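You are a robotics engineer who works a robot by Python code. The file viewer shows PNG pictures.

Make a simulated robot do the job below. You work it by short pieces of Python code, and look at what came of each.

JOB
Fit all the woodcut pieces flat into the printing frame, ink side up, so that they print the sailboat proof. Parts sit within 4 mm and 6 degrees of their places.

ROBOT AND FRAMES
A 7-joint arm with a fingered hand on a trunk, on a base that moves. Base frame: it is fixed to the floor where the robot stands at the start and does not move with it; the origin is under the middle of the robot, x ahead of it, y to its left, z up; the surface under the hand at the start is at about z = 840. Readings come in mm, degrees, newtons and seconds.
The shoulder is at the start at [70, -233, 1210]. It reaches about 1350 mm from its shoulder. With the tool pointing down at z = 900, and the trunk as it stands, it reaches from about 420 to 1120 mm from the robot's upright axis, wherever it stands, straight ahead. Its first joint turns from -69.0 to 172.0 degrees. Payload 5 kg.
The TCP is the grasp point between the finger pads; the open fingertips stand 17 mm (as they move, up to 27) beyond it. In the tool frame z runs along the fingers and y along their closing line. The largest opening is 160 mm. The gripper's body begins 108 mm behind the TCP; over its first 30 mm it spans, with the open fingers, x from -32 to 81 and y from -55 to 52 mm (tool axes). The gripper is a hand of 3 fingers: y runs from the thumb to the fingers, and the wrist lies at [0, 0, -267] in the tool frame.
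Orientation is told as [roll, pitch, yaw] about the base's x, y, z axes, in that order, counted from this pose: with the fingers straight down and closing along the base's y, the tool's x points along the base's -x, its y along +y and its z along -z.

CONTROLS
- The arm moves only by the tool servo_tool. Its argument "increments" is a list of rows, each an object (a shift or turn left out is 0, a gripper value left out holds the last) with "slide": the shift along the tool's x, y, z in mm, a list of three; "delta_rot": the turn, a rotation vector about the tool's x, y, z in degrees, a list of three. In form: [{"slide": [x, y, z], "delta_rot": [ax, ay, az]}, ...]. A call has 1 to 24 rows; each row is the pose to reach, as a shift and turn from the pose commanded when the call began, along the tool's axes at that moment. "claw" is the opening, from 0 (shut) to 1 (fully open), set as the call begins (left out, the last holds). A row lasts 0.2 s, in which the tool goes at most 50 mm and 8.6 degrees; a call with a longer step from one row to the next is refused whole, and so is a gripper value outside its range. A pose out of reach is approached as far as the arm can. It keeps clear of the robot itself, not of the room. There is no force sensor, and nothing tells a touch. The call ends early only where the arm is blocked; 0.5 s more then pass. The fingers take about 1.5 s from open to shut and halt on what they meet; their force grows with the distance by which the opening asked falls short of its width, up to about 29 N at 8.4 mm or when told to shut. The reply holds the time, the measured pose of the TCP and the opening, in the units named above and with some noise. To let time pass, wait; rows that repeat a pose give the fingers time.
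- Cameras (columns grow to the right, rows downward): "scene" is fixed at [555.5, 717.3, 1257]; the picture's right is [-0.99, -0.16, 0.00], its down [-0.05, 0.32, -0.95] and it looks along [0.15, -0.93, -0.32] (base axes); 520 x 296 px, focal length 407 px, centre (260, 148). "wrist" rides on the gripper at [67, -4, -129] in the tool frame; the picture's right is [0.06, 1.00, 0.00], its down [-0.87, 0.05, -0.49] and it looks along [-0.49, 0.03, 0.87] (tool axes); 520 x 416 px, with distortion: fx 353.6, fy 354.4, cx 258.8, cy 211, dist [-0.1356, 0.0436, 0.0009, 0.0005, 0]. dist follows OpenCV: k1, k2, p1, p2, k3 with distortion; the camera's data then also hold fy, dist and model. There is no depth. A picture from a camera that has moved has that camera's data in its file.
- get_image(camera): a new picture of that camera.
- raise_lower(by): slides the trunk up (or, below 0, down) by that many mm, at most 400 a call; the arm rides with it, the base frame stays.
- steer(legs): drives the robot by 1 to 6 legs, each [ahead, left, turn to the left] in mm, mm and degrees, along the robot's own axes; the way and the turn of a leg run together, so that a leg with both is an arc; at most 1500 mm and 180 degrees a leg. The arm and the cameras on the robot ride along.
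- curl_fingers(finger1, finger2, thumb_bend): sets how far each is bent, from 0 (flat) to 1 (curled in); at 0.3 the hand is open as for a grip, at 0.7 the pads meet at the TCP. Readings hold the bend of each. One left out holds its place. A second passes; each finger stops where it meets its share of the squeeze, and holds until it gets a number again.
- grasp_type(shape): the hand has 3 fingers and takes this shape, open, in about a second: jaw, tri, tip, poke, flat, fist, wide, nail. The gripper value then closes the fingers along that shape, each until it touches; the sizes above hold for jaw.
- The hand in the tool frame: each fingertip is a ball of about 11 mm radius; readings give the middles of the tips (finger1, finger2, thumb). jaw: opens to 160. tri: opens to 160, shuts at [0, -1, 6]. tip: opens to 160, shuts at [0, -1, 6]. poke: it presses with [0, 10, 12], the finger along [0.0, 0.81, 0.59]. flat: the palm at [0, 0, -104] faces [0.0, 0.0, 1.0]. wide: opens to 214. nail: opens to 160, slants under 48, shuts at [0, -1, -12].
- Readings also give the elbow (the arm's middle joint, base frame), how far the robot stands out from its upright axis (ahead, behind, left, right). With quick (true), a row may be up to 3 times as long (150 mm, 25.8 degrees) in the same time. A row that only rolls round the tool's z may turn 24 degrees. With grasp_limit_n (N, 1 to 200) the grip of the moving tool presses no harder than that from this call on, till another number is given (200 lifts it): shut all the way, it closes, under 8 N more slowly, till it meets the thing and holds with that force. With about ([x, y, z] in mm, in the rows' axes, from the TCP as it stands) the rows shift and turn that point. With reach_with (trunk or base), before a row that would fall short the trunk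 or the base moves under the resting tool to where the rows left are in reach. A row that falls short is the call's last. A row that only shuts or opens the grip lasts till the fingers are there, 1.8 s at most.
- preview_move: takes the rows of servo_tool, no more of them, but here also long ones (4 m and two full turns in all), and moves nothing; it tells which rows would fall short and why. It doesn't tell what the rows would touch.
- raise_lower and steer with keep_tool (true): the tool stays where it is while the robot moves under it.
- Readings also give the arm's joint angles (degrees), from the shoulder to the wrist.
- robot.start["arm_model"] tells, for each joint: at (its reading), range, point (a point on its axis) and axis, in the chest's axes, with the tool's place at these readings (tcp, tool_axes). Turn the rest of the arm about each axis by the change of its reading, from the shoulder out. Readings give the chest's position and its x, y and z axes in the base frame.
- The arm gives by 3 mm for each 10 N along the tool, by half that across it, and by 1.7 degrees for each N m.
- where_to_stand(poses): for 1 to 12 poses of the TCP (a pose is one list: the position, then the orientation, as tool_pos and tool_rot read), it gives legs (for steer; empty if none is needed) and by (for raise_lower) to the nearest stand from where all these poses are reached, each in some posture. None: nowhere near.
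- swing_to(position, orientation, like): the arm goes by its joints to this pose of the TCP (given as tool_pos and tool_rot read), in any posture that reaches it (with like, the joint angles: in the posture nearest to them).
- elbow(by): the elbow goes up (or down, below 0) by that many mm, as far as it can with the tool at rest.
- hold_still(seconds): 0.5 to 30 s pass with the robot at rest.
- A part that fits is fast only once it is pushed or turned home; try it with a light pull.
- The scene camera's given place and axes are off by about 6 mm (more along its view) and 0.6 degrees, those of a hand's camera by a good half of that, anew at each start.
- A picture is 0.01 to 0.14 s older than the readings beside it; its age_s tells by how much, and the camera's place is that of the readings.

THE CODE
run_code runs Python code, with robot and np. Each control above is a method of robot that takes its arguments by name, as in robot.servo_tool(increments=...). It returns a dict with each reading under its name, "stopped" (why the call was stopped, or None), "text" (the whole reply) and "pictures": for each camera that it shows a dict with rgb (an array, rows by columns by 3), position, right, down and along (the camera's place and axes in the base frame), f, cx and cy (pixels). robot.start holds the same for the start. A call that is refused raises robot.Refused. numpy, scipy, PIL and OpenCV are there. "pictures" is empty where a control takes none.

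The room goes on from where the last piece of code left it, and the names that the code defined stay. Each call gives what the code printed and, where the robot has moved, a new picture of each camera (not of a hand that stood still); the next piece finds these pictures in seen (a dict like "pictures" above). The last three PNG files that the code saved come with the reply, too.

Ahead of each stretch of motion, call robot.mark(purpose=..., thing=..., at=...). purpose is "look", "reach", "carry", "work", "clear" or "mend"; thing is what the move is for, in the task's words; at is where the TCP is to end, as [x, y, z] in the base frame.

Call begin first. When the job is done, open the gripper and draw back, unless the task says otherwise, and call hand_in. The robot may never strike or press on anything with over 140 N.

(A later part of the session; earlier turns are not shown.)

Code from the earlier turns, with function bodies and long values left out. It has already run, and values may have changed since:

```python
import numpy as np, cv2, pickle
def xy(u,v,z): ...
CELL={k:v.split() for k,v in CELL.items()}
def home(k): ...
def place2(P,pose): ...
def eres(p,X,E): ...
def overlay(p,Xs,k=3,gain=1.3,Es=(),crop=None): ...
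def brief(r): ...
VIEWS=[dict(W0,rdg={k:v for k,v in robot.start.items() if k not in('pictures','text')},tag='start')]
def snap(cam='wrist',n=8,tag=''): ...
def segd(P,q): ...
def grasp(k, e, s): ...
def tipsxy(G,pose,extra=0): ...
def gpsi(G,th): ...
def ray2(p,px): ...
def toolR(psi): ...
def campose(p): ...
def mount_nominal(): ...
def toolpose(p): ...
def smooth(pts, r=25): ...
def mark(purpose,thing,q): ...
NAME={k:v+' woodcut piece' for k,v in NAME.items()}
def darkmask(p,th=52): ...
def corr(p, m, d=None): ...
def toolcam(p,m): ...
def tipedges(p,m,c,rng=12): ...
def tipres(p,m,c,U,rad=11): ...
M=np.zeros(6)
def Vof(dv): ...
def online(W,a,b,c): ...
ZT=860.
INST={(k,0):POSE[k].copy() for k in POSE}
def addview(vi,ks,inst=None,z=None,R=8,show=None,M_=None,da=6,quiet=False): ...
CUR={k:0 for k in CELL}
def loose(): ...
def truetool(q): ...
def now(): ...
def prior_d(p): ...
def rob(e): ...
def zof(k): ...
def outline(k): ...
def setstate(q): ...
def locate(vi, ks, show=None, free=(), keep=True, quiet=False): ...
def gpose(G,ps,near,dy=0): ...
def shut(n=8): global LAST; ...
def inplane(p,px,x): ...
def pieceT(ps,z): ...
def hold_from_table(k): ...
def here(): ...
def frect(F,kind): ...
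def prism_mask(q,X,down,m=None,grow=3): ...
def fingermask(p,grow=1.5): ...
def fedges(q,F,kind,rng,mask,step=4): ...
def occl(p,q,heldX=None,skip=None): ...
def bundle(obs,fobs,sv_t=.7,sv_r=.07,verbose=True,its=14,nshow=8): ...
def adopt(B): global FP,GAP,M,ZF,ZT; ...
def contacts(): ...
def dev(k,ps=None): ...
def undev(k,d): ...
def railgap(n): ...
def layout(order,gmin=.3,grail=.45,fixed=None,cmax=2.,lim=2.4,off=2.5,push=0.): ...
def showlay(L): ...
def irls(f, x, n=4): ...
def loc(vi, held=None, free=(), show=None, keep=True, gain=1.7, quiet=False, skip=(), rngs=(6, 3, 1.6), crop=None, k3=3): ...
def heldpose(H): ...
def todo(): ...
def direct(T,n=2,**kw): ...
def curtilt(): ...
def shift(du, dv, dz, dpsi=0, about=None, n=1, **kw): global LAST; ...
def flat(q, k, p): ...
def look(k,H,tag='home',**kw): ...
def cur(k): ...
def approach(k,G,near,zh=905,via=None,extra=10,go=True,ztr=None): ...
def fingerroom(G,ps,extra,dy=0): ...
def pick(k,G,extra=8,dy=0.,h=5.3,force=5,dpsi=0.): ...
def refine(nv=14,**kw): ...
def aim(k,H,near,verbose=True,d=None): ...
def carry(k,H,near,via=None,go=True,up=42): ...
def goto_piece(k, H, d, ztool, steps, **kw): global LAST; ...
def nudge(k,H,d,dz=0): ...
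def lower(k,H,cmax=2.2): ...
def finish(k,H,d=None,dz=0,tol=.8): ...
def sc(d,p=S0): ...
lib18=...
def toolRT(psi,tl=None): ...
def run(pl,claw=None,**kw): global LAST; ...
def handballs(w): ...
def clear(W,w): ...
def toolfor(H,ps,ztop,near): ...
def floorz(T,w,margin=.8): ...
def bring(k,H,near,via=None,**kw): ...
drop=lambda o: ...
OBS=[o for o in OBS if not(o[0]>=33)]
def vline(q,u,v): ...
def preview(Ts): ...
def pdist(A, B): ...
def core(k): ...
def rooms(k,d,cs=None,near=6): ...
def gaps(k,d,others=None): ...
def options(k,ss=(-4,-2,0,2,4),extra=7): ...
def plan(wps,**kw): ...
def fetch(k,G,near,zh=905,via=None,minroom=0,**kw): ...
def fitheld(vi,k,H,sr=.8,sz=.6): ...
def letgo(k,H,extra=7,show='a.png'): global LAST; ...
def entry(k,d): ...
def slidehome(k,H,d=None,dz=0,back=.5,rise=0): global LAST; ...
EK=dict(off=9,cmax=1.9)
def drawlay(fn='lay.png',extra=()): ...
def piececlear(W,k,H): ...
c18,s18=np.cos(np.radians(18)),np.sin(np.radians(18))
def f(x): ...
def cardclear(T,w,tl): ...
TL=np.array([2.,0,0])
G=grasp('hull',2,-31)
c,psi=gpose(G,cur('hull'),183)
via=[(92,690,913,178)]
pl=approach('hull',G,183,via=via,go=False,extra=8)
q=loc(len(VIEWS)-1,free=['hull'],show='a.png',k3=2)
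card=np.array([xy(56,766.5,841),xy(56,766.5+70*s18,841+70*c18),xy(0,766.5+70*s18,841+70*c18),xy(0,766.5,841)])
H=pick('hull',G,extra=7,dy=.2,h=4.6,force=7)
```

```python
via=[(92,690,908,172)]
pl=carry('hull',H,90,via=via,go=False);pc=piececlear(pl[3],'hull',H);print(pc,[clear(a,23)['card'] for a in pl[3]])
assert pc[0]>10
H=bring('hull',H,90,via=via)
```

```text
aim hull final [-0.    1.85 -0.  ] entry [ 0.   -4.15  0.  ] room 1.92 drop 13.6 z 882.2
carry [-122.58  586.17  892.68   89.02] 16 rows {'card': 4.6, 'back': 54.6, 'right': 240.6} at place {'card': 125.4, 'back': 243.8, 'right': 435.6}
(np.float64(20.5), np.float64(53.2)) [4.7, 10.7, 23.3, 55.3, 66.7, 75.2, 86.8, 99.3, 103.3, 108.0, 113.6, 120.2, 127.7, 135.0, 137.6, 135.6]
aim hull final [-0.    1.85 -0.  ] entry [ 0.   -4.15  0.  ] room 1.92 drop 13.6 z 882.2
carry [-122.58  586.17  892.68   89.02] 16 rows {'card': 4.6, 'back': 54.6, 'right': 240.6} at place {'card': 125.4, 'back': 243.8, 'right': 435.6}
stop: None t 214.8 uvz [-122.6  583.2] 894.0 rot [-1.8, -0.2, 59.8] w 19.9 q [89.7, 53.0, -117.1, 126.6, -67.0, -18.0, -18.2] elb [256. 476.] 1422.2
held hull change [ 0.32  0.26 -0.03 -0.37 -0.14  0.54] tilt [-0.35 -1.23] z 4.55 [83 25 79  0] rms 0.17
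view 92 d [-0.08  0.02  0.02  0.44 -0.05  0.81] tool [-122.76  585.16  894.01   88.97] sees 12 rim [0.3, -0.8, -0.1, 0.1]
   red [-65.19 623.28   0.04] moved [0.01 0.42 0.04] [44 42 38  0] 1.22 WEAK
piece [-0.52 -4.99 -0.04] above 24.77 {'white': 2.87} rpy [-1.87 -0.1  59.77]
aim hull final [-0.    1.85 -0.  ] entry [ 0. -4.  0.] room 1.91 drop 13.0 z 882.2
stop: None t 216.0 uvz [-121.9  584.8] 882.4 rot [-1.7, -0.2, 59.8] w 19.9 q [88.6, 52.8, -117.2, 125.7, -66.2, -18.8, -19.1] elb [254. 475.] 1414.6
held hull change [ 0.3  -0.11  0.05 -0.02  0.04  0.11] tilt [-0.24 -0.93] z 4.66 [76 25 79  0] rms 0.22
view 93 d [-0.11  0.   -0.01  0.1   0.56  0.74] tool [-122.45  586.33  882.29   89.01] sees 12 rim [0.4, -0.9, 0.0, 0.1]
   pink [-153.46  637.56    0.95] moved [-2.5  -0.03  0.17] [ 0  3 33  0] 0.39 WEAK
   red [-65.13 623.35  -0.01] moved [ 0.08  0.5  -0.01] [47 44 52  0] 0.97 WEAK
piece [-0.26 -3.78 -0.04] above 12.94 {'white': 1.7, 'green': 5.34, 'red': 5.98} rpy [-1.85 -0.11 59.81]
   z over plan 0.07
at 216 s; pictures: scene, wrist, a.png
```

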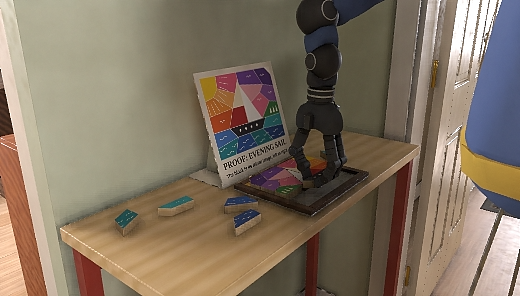

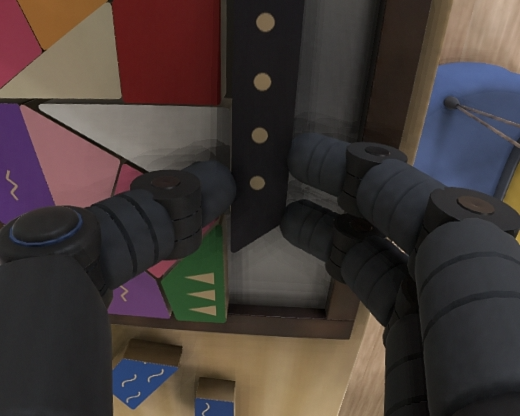

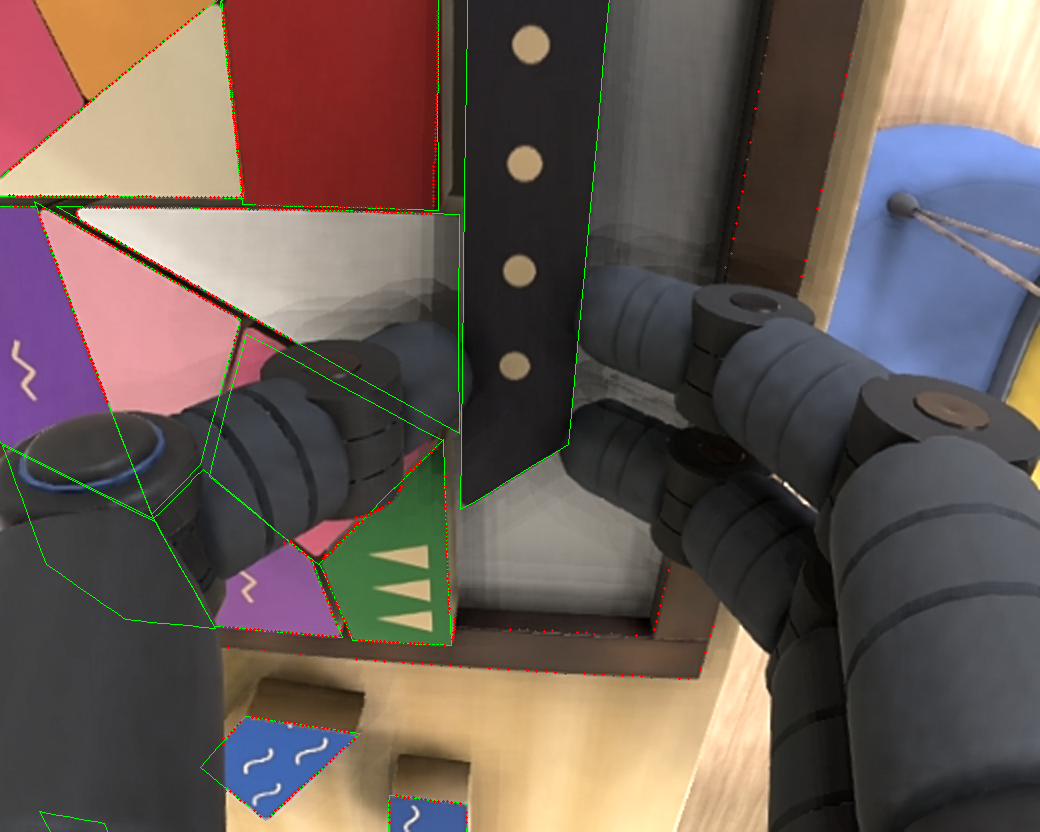

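```python
OBS[:]=[o for o in OBS if not(o[0]==93 and o[1]=='pink')]
def preset(**kw):
    for j,d in kw.items(): INST[(j,CUR[j]+1)]=undev(j,np.array(d,float));CUR[j]+=1
preset(pink=[.9,1.4,.7],white=[.8,2.0,.2])
H,g=slidehome('hull',H,d=[.2,2.9,0],back=.6)
```

```text
stop: None t 217.5 uvz [-121.6  592. ] 881.8 rot [-1.8, -0.2, 59.8] w 19.9 q [88.6, 52.7, -116.9, 125.0, -66.2, -18.4, -19.7] elb [253. 475.] 1413.5
held hull change [ 0.26  0.07 -0.03  0.03 -0.05 -0.15] tilt [-0.31 -0.67] z 4.51 [104  25  79   0] rms 0.22
view 94 d [-0.03  0.03  0.04  0.    0.41  0.22] tool [-121.34  592.59  882.08   89.01] sees 11 rim [0.3, -0.9, -0.1, 0.1]
   pink [-152.82  638.52    1.49] moved [-1.83  0.58  0.95] [ 2  7 36  1] 0.34 WEAK
   green [-189.08  617.72    3.2 ] moved [0.23 0.64 2.02] [17 21 34 33] 0.38 
   red [-65.25 623.36  -0.19] moved [-0.04  0.51 -0.19] [47 38  0  0] 0.09 WEAK
piece [ 0.87  2.56 -0.01] above 12.85 {'white': 0.04, 'pink': 0.88, 'green': 0.92, 'redorange': 0.92, 'red': 0.22} rpy [-1.84 -0.17 59.81]
{'yellow': [1.1, 0.8, 0.2], 'pinkray': [0.7, 1.3, 0.2], 'dkpurple': [-0.4, 0.8, -0.0], 'purple': [-0.0, 1.1, 0.0], 'ltorange': [0.6, 1.3, 0.3], 'dkorange': [-0.0, 1.6, 0.1], 'cream': [1.6, 1.4, 0.0], 'ltpink': [1.1, 1.9, 0.2], 'white': [1.0, 2.0, -0.1], 'ltpurple': [0.5, 1.8, -0.1], 'pink': [-0.9, 2.0, 1.7], 'redorange': [-0.5, 2.1, 0.2], 'red': [0.3, 2.1, -0.0], 'green': [0.2, 0.8, 3.4]}
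at 218 s; pictures: scene, wrist, a.png
```

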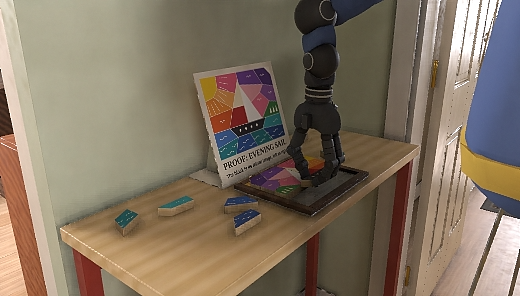

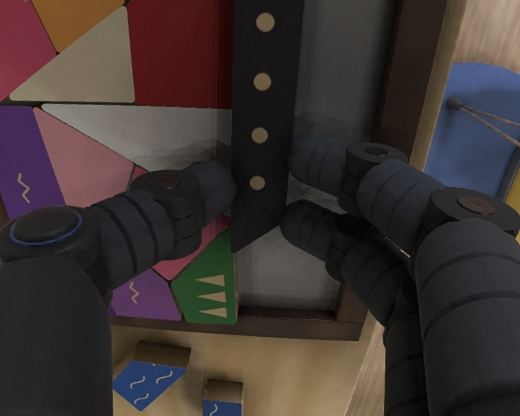

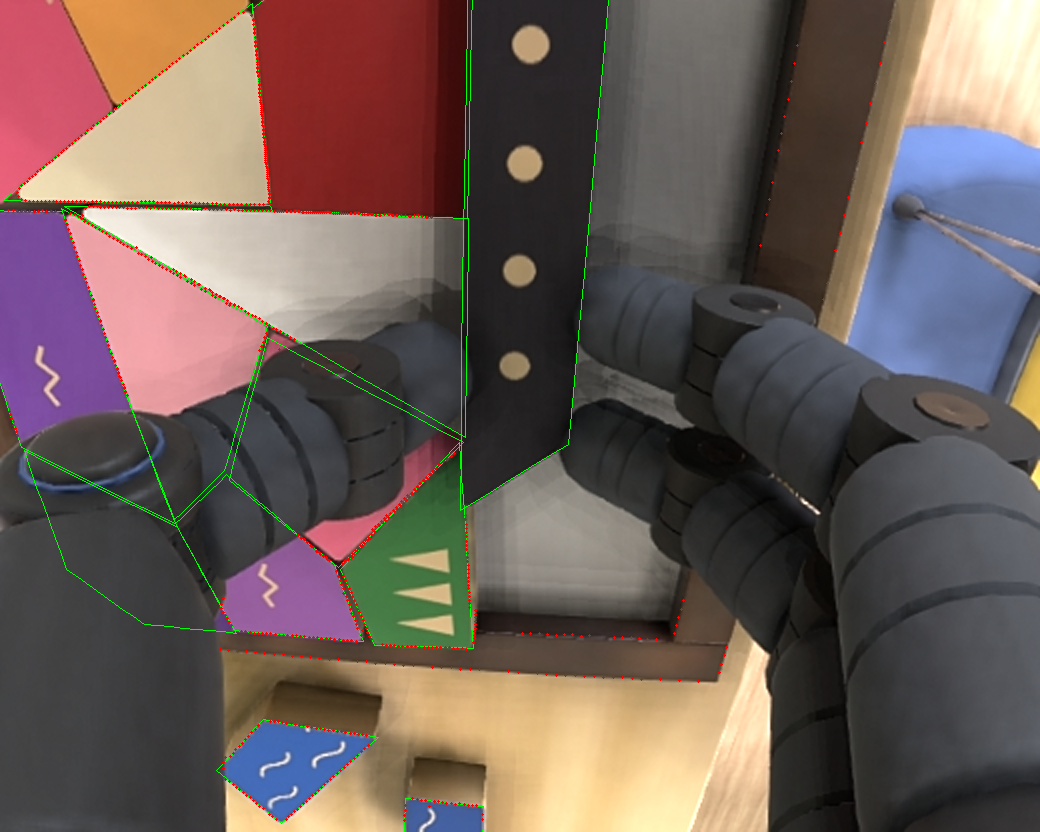

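```python
letgo('hull',H)
```

```text
view 95 d [-0.02  0.03  0.04  0.05  0.42  0.11] tool [-121.36  592.62  882.03   89.02] sees 12 rim [0.2, -0.9, -0.2, 0.1]
   pink [-151.27  638.      1.16] moved [ 1.55 -0.52 -0.33] [ 0 14 41 10] 0.17 
   hull [-92.74 593.48  -0.37] moved [-1.37  0.11 -0.19] [123  25  92   0] 0.42 
SET hull dev [-0.5   2.67 -0.21] let go at [ 0.87  2.56 -0.01] kick in tool axes [-1.38 -0.09] centre in tool [29.94 -0.93  4.51] level {'tilt': [2.0, -1.5], 'dz': 0.5, 'sd': [1.8, 0.8, 0.4], 'rms': 0.38} {'white': -0.01, 'pink': 0.04, 'green': 0.35, 'redorange': 2.04, 'red': 0.11}
{'yellow': [1.1, 0.8, 0.2], 'pinkray': [0.7, 1.3, 0.2], 'dkpurple': [-0.4, 0.8, -0.0], 'purple': [-0.0, 1.1, 0.0], 'ltorange': [0.6, 1.3, 0.3], 'dkorange': [-0.0, 1.6, 0.1], 'cream': [1.5, 1.4, -0.0], 'ltpink': [1.1, 1.8, 0.2], 'white': [1.0, 2.1, -0.1], 'ltpurple': [0.6, 1.8, -0.1], 'pink': [0.6, 1.5, 1.3], 'redorange': [-0.5, 2.1, 0.2], 'red': [0.3, 2.1, -0.0], 'green': [0.1, 0.8, 3.0], 'hull': [-0.5, 2.7, -0.2]}
at 219 s; pictures: scene, wrist, a.png
```

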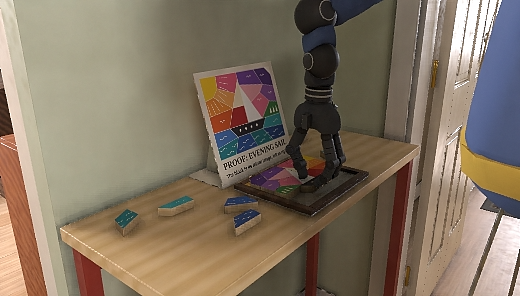

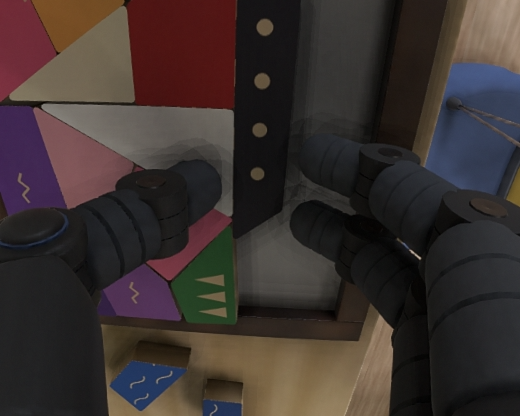

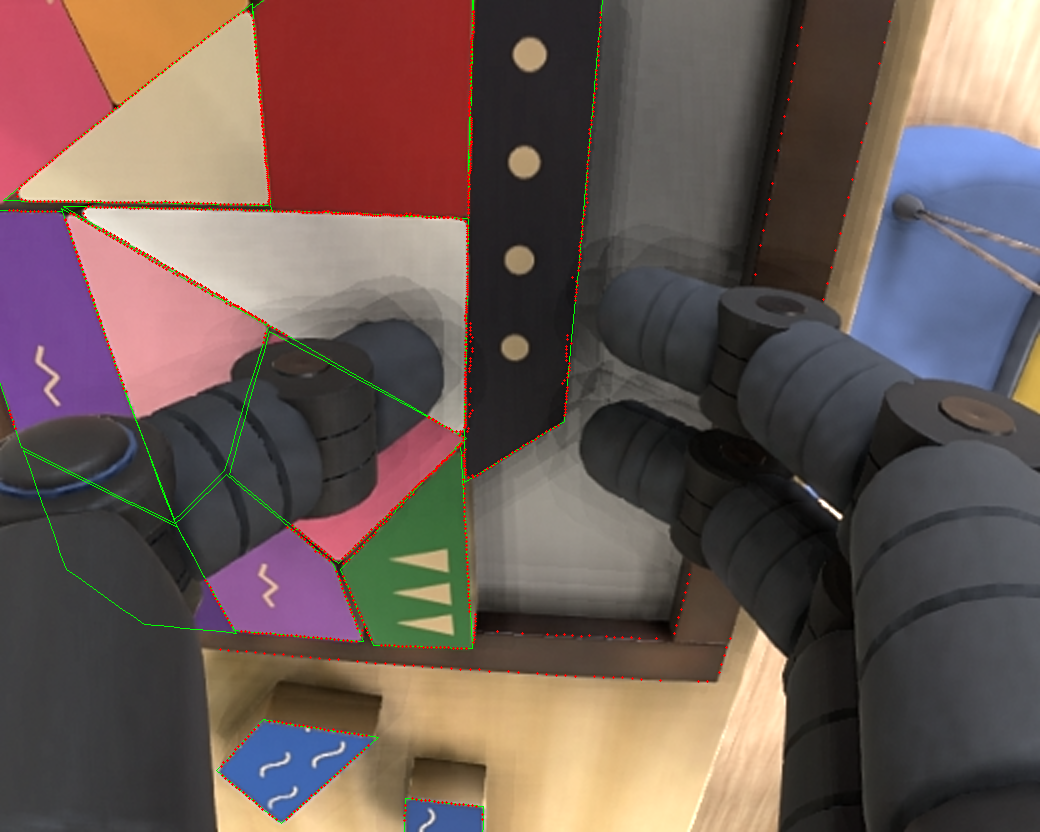

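```python
TL=np.array([4.,0,0])
options('ltblue',ss=(-4,-2,0))
G=grasp('ltblue',2,-2)
pl=approach('ltblue',G,108,via=[(150,720,913,104)],go=False,extra=7)
assert min(clear(pl[3],37).values())>4
approach('ltblue',G,108,via=[(150,720,913,104)],extra=7)
q=corr(VIEWS[-1],M,VIEWS[-1]['d'])
overlay(q,[np.array([xy(150,908,841),xy(260,907.6,841),xy(260,907.6,900),xy(150,908,900)])],2,1.5).save('b.png')
```

```text
ltblue [196.4  832.03  26.08]
  e0 s-4 w29.9 al8 m10 vd23 pick -64 place -90 [] {'back': -3.4}
  e0 s-2 w29.6 al8 m8 vd25 pick -64 place -90 [] {'back': -2.6}
  e0 s0 w29.3 al8 m6 vd27 pick -64 place -90 [] {'back': -1.7}
  e2 s-4 w28.8 al-8 m20 vd21 pick 108 place 82 [] {'back': 6.9}
  e2 s-2 w29.0 al-8 m18 vd23 pick 108 place 82 [] {'back': 6.1}
  e2 s0 w29.3 al-8 m16 vd25 pick 108 place 82 [] {'back': 5.2}
to ltblue [194.29 832.04 905.   107.95] 13 rows {'card': 49.6, 'back': 6.1, 'right': 120.4}
to ltblue [194.29 832.04 905.   107.95] 13 rows {'card': 49.6, 'back': 6.1, 'right': 120.4}
stop: None t 221.5 uvz [193.9 829.8] 907.1 rot [-4.2, -0.1, 78.7] w 35.5 q [94.6, 59.6, -118.9, 82.5, -61.4, 4.7, -83.6] elb [296. 422.] 1443.6
view 96 d [-0.02 -0.02 -0.02  1.13 -0.69  0.38] tool [194.69 832.94 906.72 107.89] sees 3 rim [-0.0, -0.2]
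   ltblue [196.16 832.28  26.19] moved [-0.23  0.25  0.1 ] [42 22 58 30] 0.11 
room [(142.2, 'teal'), (115.2, 'teal'), (163.5, 'teal')] [196.16 832.28  26.19]
at 222 s; pictures: scene, wrist, a.png, b.png
```

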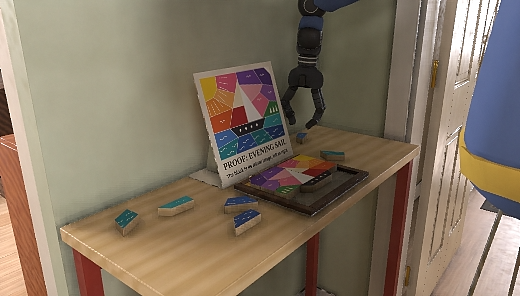

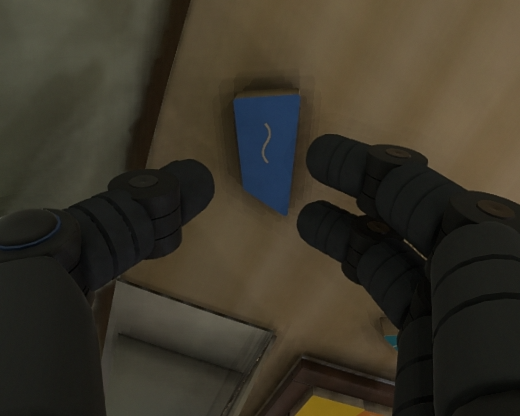

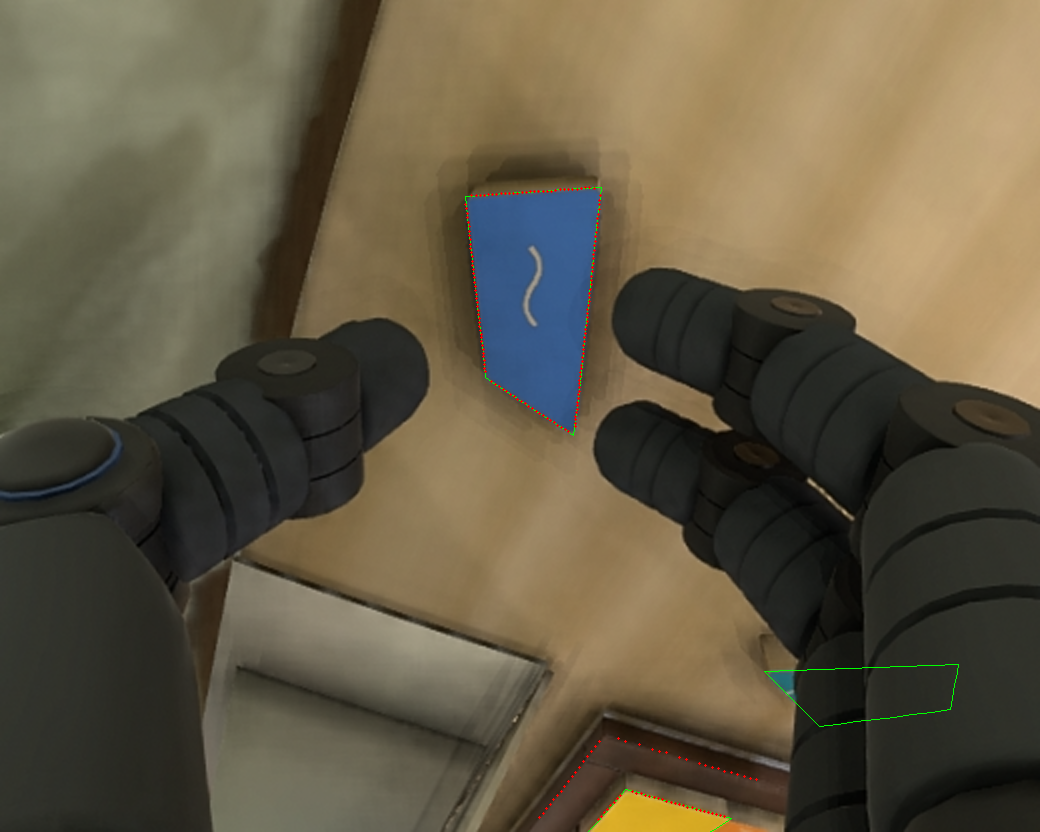

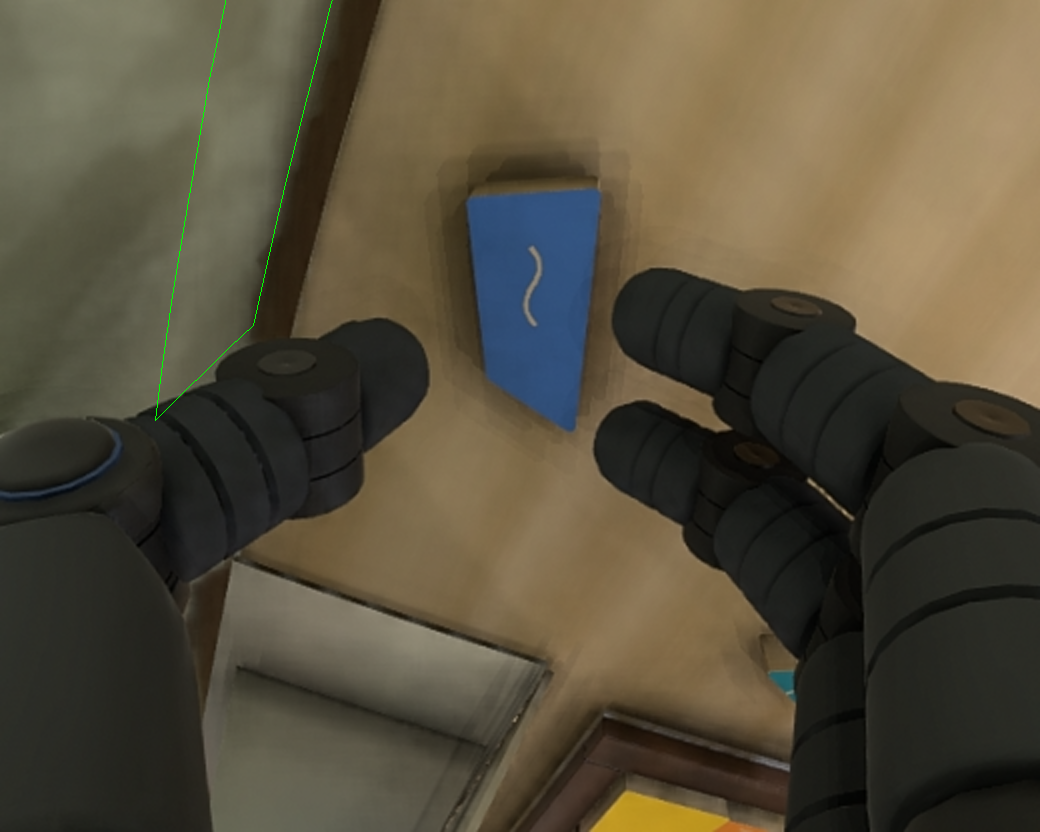

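```python
H=pick('ltblue',G,extra=7,h=4.2,force=6)
```

```text
down [194.18 831.91 862.9  108.05] {'card': 100.5, 'back': 5.5, 'right': 120.2}
stop: None t 222.9 uvz [194.  830.1] 862.6 rot [-3.6, 0.1, 79.2] w 35.5 q [90.8, 58.1, -119.0, 80.2, -58.4, 4.2, -84.4] elb [285. 435.] 1421.8
stop: None t 224.2 uvz [193.9 830.1] 862.6 rot [-3.6, 0.1, 79.2] w 25.9 q [90.8, 58.2, -119.0, 80.2, -58.4, 4.2, -84.4] elb [285. 435.] 1421.8
[[15.6, 23.0, 6.6], [-14.3, 22.7, 6.5], [0.4, -23.7, 4.3]]
view 97 d [ 0.01  0.01  0.    0.   -0.    0.09] tool [194.   831.7  861.99 108.42] sees 2 rim []
   ltblue [196.15 832.2   25.92] moved [-0.01 -0.08 -0.27] [30 28 26 40] 0.17 
held ltblue change [ 0.94  0.17  0.08  0.07  0.04 -0.14] tilt [-0.02 -2.64] z 3.14 [36 28 37 41] rms 0.13
at 224 s; pictures: scene, wrist, b.png
```

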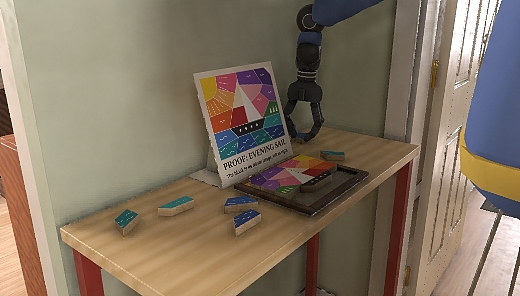

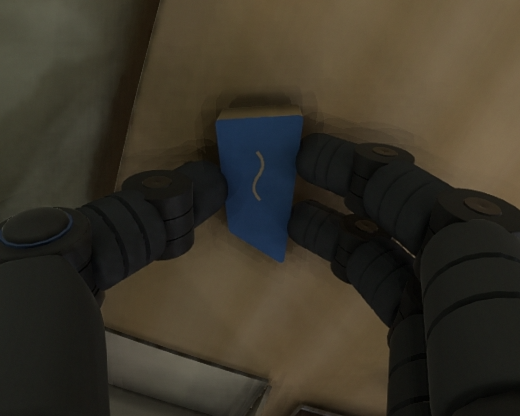

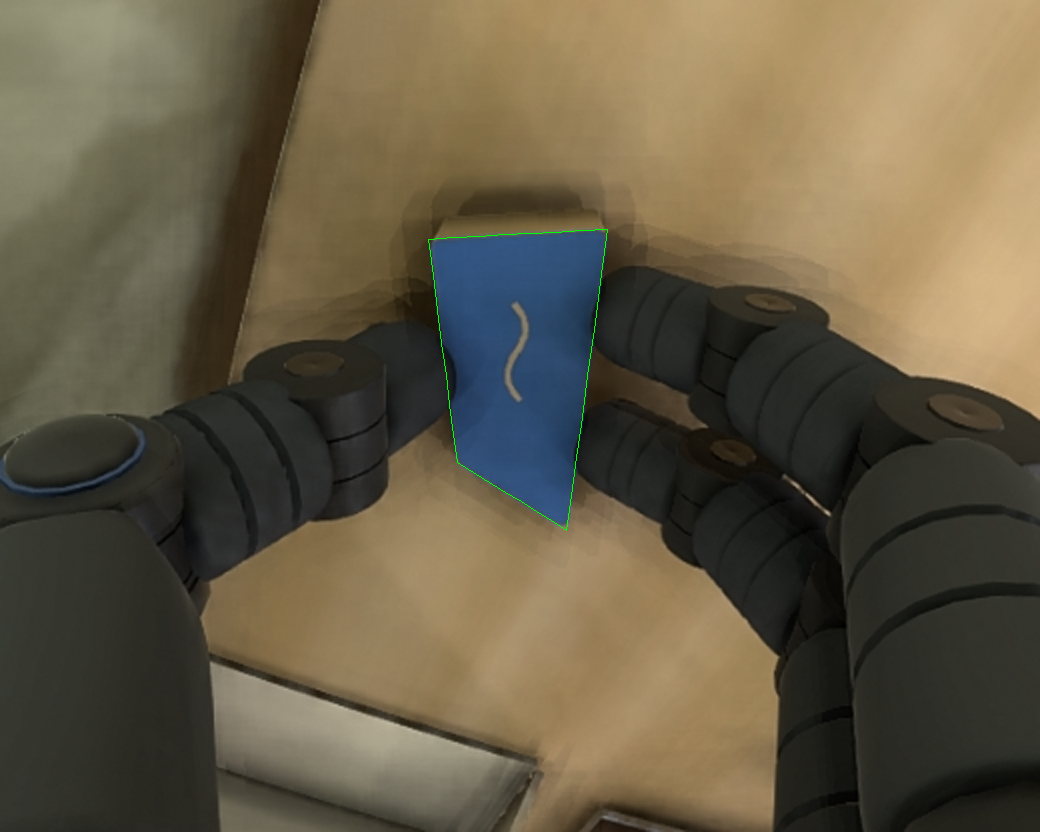

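```python
TL=np.array([2.3,0,0])
via=[(150,735,905,103)]
pl=carry('ltblue',H,82,via=via,go=False);pc=piececlear(pl[3],'ltblue',H);print(pc)
assert pc[0]>10
H=bring('ltblue',H,82,via=via)
```

```text
aim ltblue final [ 0.49  2.14 -0.  ] entry [-0.86 -0.01  0.  ] room 1.93 drop 14.2 z 882.0
carry [ -9.16 586.98 891.81  82.42] 11 rows {'card': 52.2, 'back': 6.2, 'right': 122.1} at place {'card': 128.1, 'back': 245.9, 'right': 321.6}
(np.float64(73.3), np.float64(50.7))
aim ltblue final [ 0.49  2.14 -0.  ] entry [-0.86 -0.01  0.  ] room 1.93 drop 14.2 z 882.0
carry [ -9.16 586.98 891.81  82.42] 11 rows {'card': 52.2, 'back': 6.2, 'right': 122.1} at place {'card': 128.1, 'back': 245.9, 'right': 321.6}
stop: None t 226.8 uvz [-11.3 586.9] 891.0 rot [-2.6, 0.3, 52.9] w 24.0 q [90.7, 65.0, -118.0, 123.9, -65.7, -17.3, -26.0] elb [321. 378.] 1426.7
held ltblue change [-0.1  -0.07  0.15 -0.04  0.04  0.52] tilt [ 0.06 -2.74] z 3.66 [35 28 37 40] rms 0.12
view 98 d [-0.    0.03 -0.    0.63  0.21  0.45] tool [-11.   587.75 891.23  82.09] sees 15 rim [0.1, -0.3, 0.6, -0.3, 0.7]
piece [-2.7   0.77 -0.47] above 22.89 {'redorange': 1.97, 'red': 1.7, 'hull': -0.03, 'right': 3.72} rpy [-2.52  0.24 52.89]
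aim ltblue final [ 0.49  2.14 -0.  ] entry [-0.86  0.04  0.  ] room 1.98 drop 13.7 z 882.0
stop: None t 227.9 uvz [ -9.5 584.8] 882.1 rot [-2.4, 0.0, 53.4] w 24.0 q [89.8, 65.0, -118.1, 123.3, -64.9, -17.7, -27.4] elb [321. 376.] 1418.0
held ltblue change [-0.04  0.19 -0.04  0.08 -0.03 -0.26] tilt [-0.13 -2.78] z 3.4 [35 28 36 41] rms 0.15
view 99 d [-0.    0.02  0.04  0.35 -0.15 -0.15] tool [ -8.81 586.23 882.    82.68] sees 15 rim [0.1, -0.5, -0.3, 0.5]
   dkpurple [-190.57  701.03   -0.22] moved [ 0.04 -0.03 -0.01] [ 0  0  0  8 14] 0.76 WEAK
   redorange [-10.14 624.96  -0.03] moved [-0.15  0.04 -0.1 ] [22 11  3 37] 0.63 
piece [-0.42 -0.76  0.14] above 13.92 {'redorange': 3.76, 'red': 3.74, 'hull': 2.89, 'right': 1.52} rpy [-2.39  0.11 53.48]
   z over plan -0.0
at 228 s; pictures: scene, wrist, a.png
```

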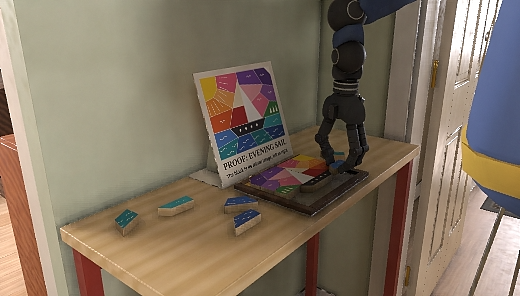

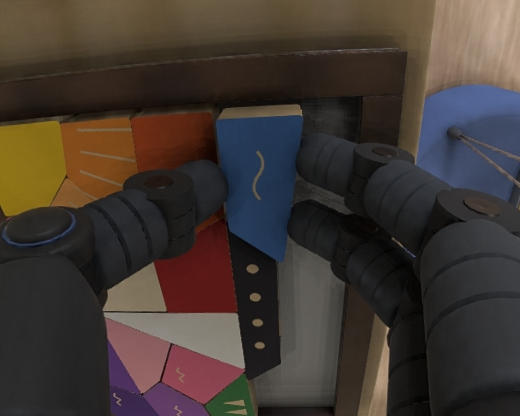

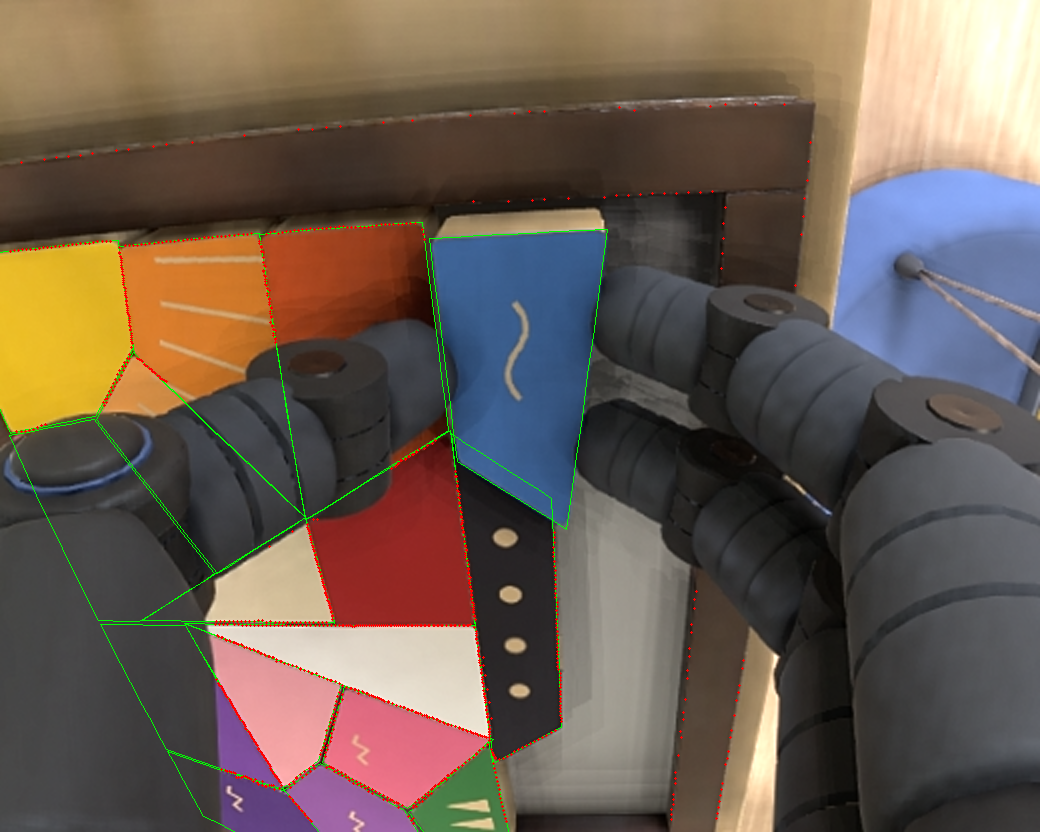

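```python
H,g=slidehome('ltblue',H,d=[-.5,2.4,0],back=0)
if min(g.values())>-.3 and g['right']>.9: letgo('ltblue',H)
```

```text
stop: None t 228.5 uvz [ -9.3 588.5] 882.5 rot [-2.4, -0.1, 53.4] w 23.9 q [89.8, 64.9, -118.0, 123.0, -64.9, -17.5, -27.5] elb [321. 379.] 1420.3
held ltblue change [ 0.07 -0.12  0.05 -0.04  0.1   0.14] tilt [-0.01 -2.71] z 3.54 [35 28 41 41] rms 0.11
view 100 d [-0.04  0.07  0.06 -0.08  0.11  0.76] tool [ -9.1  589.46 882.02  82.67] sees 15 rim [0.0, -0.4, -0.3, 0.4]
   dkpurple [-190.56  701.04   -0.23] moved [ 0.06 -0.02 -0.02] [ 0  1  0  8 16] 0.64 WEAK
piece [-0.81  2.42  0.09] above 13.79 {'redorange': 0.53, 'red': 0.81, 'hull': 0.62, 'right': 1.91} rpy [-2.43  0.02 53.47]
{'yellow': [0.8, 0.7, 0.1], 'pinkray': [0.7, 1.3, 0.2], 'dkpurple': [-0.3, 0.8, -0.0], 'purple': [-0.1, 1.0, 0.2], 'ltorange': [0.5, 1.1, 0.3], 'dkorange': [-0.4, 1.6, 0.3], 'cream': [1.3, 1.4, 0.0], 'ltpink': [1.3, 1.6, 0.1], 'white': [0.9, 2.1, -0.0], 'ltpurple': [0.3, 1.6, -0.1], 'pink': [0.8, 0.9, 0.6], 'redorange': [-0.6, 2.3, 0.1], 'red': [0.2, 1.9, 0.0], 'green': [0.1, 0.8, 2.7], 'hull': [-0.7, 2.7, -0.2]}
view 101 d [-0.05  0.07  0.06 -0.12  0.16  0.75] tool [ -9.24 589.24 882.15  82.68] sees 16 rim [0.0, -0.3, -0.2, 0.3]
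   dkpurple [-190.58  701.04   -0.22] moved [ 0.04 -0.02 -0.02] [ 0  3  0  8 18] 0.8 WEAK
   ltblue [ -6.27 587.72  -1.52] moved [ 0.64 -0.98 -1.44] [49 26 66 37] 0.23 
SET ltblue dev [-0.16  1.43 -1.35] let go at [-0.81  2.42  0.09] kick in tool axes [0.76 0.89] centre in tool [2.26 0.57 3.54] level {'tilt': [-0.3, -0.4], 'dz': 0.2, 'sd': [1.3, 0.4, 0.3], 'rms': 0.21} {'redorange': 0.95, 'red': 1.85, 'hull': 1.01, 'right': 0.97}
{'yellow': [0.8, 0.7, 0.1], 'pinkray': [0.7, 1.3, 0.2], 'dkpurple': [-0.3, 0.8, -0.0], 'purple': [-0.1, 0.9, 0.2], 'ltorange': [0.5, 1.1, 0.3], 'dkorange': [-0.5, 1.5, 0.3], 'cream': [1.2, 1.3, 0.0], 'ltpink': [1.4, 1.6, 0.1], 'white': [0.8, 2.1, -0.0], 'ltpurple': [0.3, 1.6, -0.0], 'pink': [0.8, 0.9, 0.6], 'redorange': [-0.6, 2.3, 0.2], 'red': [0.2, 2.0, 0.0], 'green': [0.1, 0.8, 2.6], 'ltblue': [-0.2, 1.4, -1.4], 'hull': [-0.5, 2.7, -0.2]}
at 230 s; pictures: scene, wrist, a.png
```

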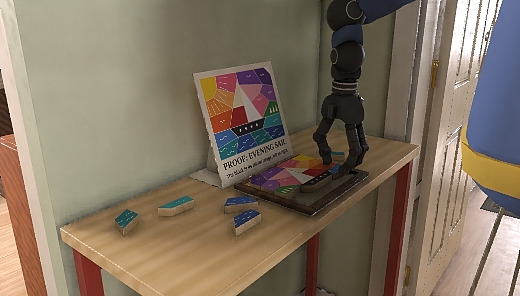

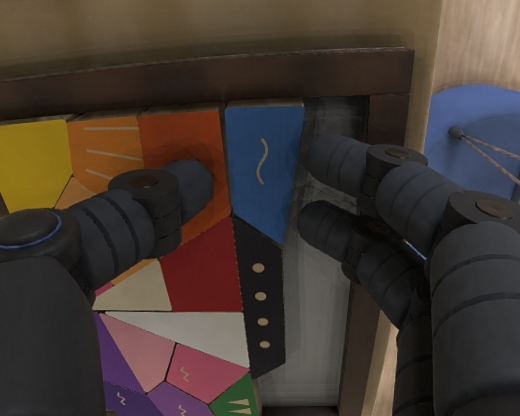

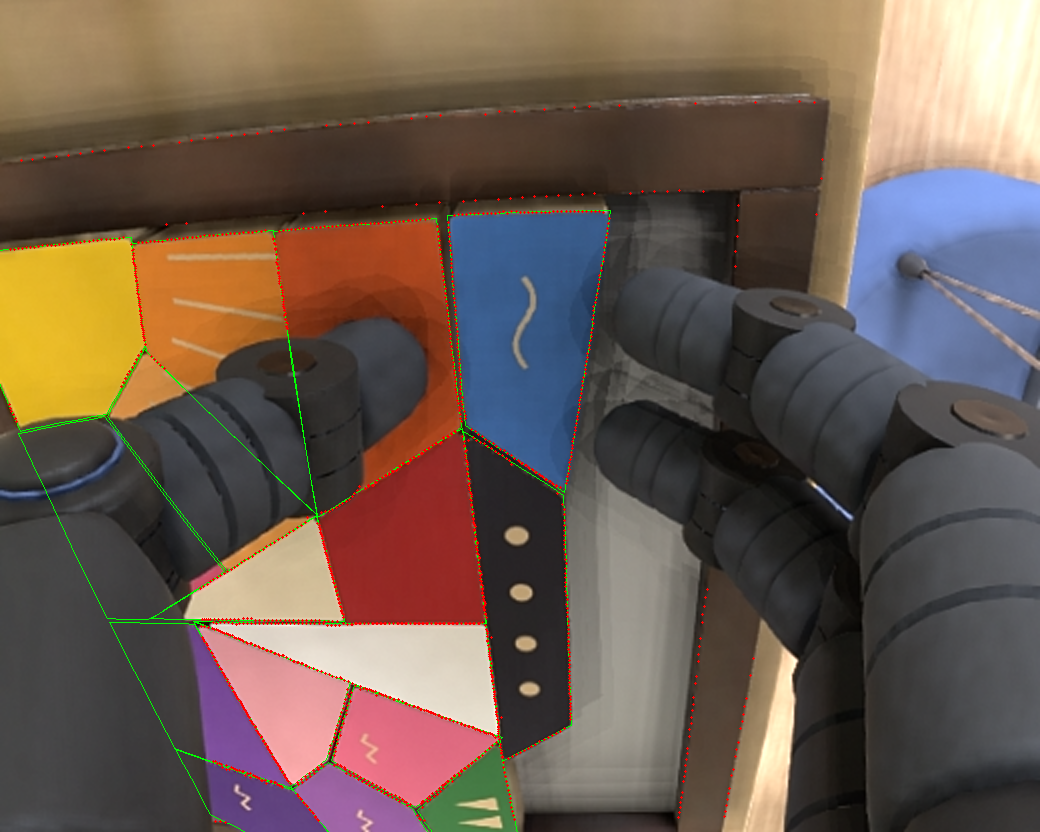

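```python
def entry(k,d):
    off,cmax,rb=EK['off'],EK['cmax'],EK.get('rail',0)
    cs={j:place2(core(j),np.r_[home(j)+dev(j)[:2],dev(j)[2]]) for j in CELL if CUR[j]>=100 and j!=k};P=place2(core(k),np.r_[home(k),0])
    cs={j:Q for j,Q in cs.items() if pdist(P,Q)<off*1.5+5};cs['_own']=core(k);cs['_home']=home(k)
    def sc(o):
        c=min(v+(rb if j=='front' else EK.get('side',0) if j in('left','right') else 0) for j,v in rooms(k,d+o,cs,99).items());return min(c,cmax)-.03*np.hypot(o[0],o[1])-.25*abs(o[2]),c
    best=np.array(max(([a,b,0] for a in np.arange(-off,off+.1,1.5) for b in np.arange(-off,off+.1,1.5)),key=lambda o:sc(np.array(o))[0]))
    for st in(.75,.35,.15):
        for it in range(4):
            nb=max((best+[a*st,b*st,c*st*.6] for a in(0,-1,1) for b in(0,-1,1) for c in(0,-1,1)),key=lambda o:sc(o)[0])
            if np.allclose(nb,best): break
            best=nb
    return d+best,sc(best)[1]
EK.update(off=9,cmax=1.9,rail=8,side=.7)
TL=np.zeros(3)
options('teal',ss=(-3,0,3,5))
G=grasp('teal',2,3)
H=fetch('teal',G,34,force=6,h=5.5)
```

```text
teal [107.36 663.59 304.17]
  e0 s-3 w29.5 al-8 m12 vd17 pick 206 place -98 [] {}
  e0 s0 w30.0 al-8 m15 vd14 pick 206 place -98 [] {}
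  e0 s3 w30.4 al-8 m18 vd11 pick 206 place -98 [] {}
  e0 s5 w30.7 al-8 m20 vd9 pick 206 place -98 [] {}
  e2 s0 w29.9 al8 m3 vd33 pick 34 place 90 [] {}
  e2 s3 w29.5 al8 m6 vd30 pick 34 place 90 [] {}
  e2 s5 w29.2 al8 m8 vd28 pick 34 place 90 [] {}
to teal [108.   660.4  905.    34.17] 9 rows {'card': 110.0, 'back': 197.9, 'right': 230.5}
stop: None t 231.9 uvz [108.2 659.1] 904.9 rot [-0.1, 0.0, 4.9] w 36.6 q [96.1, 69.2, -118.3, 109.8, -67.9, -5.8, 5.3] elb [343. 343.] 1433.2
view 102 d [ 0.01 -0.   -0.05  0.45  0.47  0.42] tool [108.63 660.45 905.35  34.05] sees 12 rim [-0.0, 0.6, -0.1]
   teal [107.17 663.7  304.09] moved [-0.2   0.11 -0.07] [56 28 41 22] 0.1 
room [(347.5, 'blue'), (328.5, 'blue'), (386.9, 'blue')] [107.17 663.7  304.09]
down [107.47 660.28 864.2   34.09] {'card': 101.3, 'back': 198.2, 'right': 230.4}
stop: None t 233.2 uvz [107.3 659.2] 863.7 rot [-0.1, 0.0, 5.0] w 36.4 q [92.1, 67.8, -118.6, 107.6, -64.3, -7.5, 4.3] elb [335. 354.] 1418.7
stop: None t 234.5 uvz [106.7 658.9] 862.7 rot [-0.1, 0.0, 5.0] w 25.8 q [92.1, 67.9, -118.5, 107.7, -64.2, -7.6, 4.3] elb [335. 354.] 1418.7
[[15.0, 22.9, 5.6], [-15.5, 23.4, 6.4], [0.4, -25.2, 4.7]]
view 103 d [ 0.01  0.03 -0.06 -0.33  0.24  1.03] tool [106.84 660.51 864.    34.15] sees 7 rim [-0.1, 0.0]
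   teal [106.85 663.42 304.45] moved [-0.32 -0.28  0.36] [50 33 14 29] 0.14 
held teal change [-0.06  0.43 -0.07  0.1   0.03 -0.22] tilt [-0.47 -0.11] z 5.09 [57 35 21 29] rms 0.11
at 235 s; pictures: scene, wrist, a.png, b.png
```

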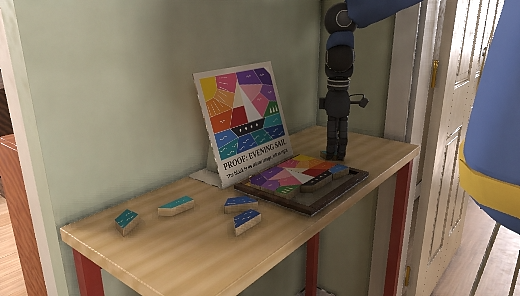

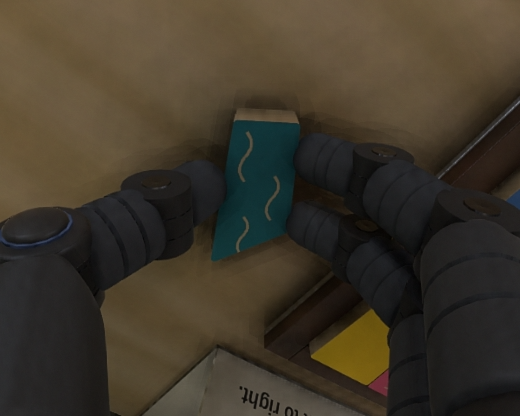

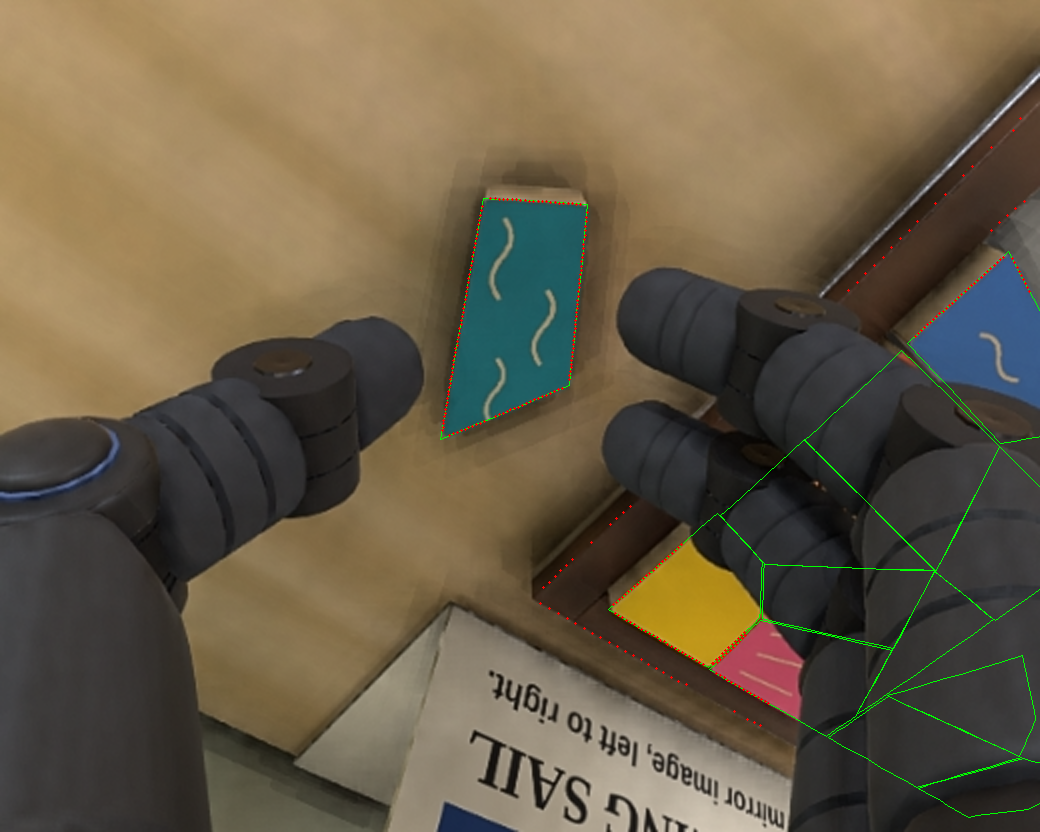

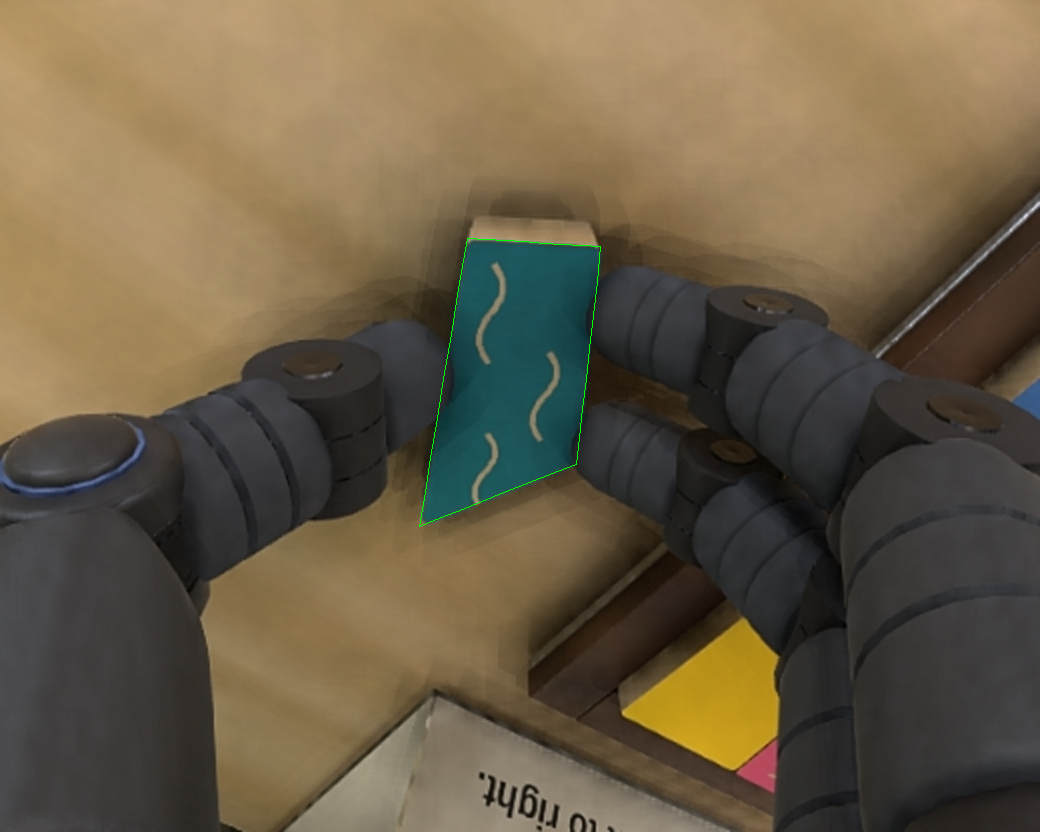

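```python
H=bring('teal',H,90)
```

```text
aim teal final [-0.   2.6 -0. ] entry [-1.35 -0.4   0.  ] room 1.9 drop 13.2 z 883.0
carry [ -8.02 556.18 893.76  89.47] 11 rows {'card': 100.6, 'back': 198.9, 'right': 233.2} at place {'card': 153.4, 'back': 273.0, 'right': 319.6}
stop: None t 237.1 uvz [ -8.6 555.7] 892.9 rot [0.0, -0.2, 59.9] w 25.8 q [94.1, 66.5, -120.8, 126.9, -66.9, -14.7, -31.7] elb [332. 366.] 1427.0
held teal change [-0.29  0.67 -0.22  0.02 -0.04 -0.01] tilt [-1.14 -0.4 ] z 5.07 [56 35 21 30] rms 0.14
view 104 d [-0.06  0.02  0.06 -0.15  1.16  0.39] tool [ -8.5  555.86 893.84  89.15] sees 16 rim [-0.9, -0.4, 0.6, -0.1, 0.3]
piece [-1.7  -0.74 -0.09] above 24.1 {'hull': 4.61, 'ltblue': 2.21, 'right': 2.83, 'front': 0.57} rpy [ 0.04 -0.08 59.95]
aim teal final [-0.   2.6 -0. ] entry [-2.25 -0.4   0.  ] room 1.92 drop 13.2 z 883.0
stop: None t 238.2 uvz [ -9.  555.8] 882.4 rot [0.2, -0.2, 60.4] w 25.8 q [92.9, 66.2, -120.9, 126.1, -65.9, -15.3, -32.8] elb [329. 367.] 1421.5
held teal change [-0.06  0.12  0.02  0.06 -0.01 -0.17] tilt [-1.26 -0.46] z 4.91 [56 35 21 30] rms 0.11
view 105 d [-0.02  0.01  0.02  0.31  0.61  0.5 ] tool [ -8.96 556.14 883.14  89.65] sees 14 rim [-0.6, -0.6, -0.1, 0.3]
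piece [-2.12 -0.52  0.4 ] above 13.56 {'hull': 4.47, 'ltblue': 1.76, 'right': 3.15, 'front': 0.71} rpy [ 0.19 -0.19 60.45]
   z over plan 0.17
at 238 s; pictures: scene, wrist, a.png
```

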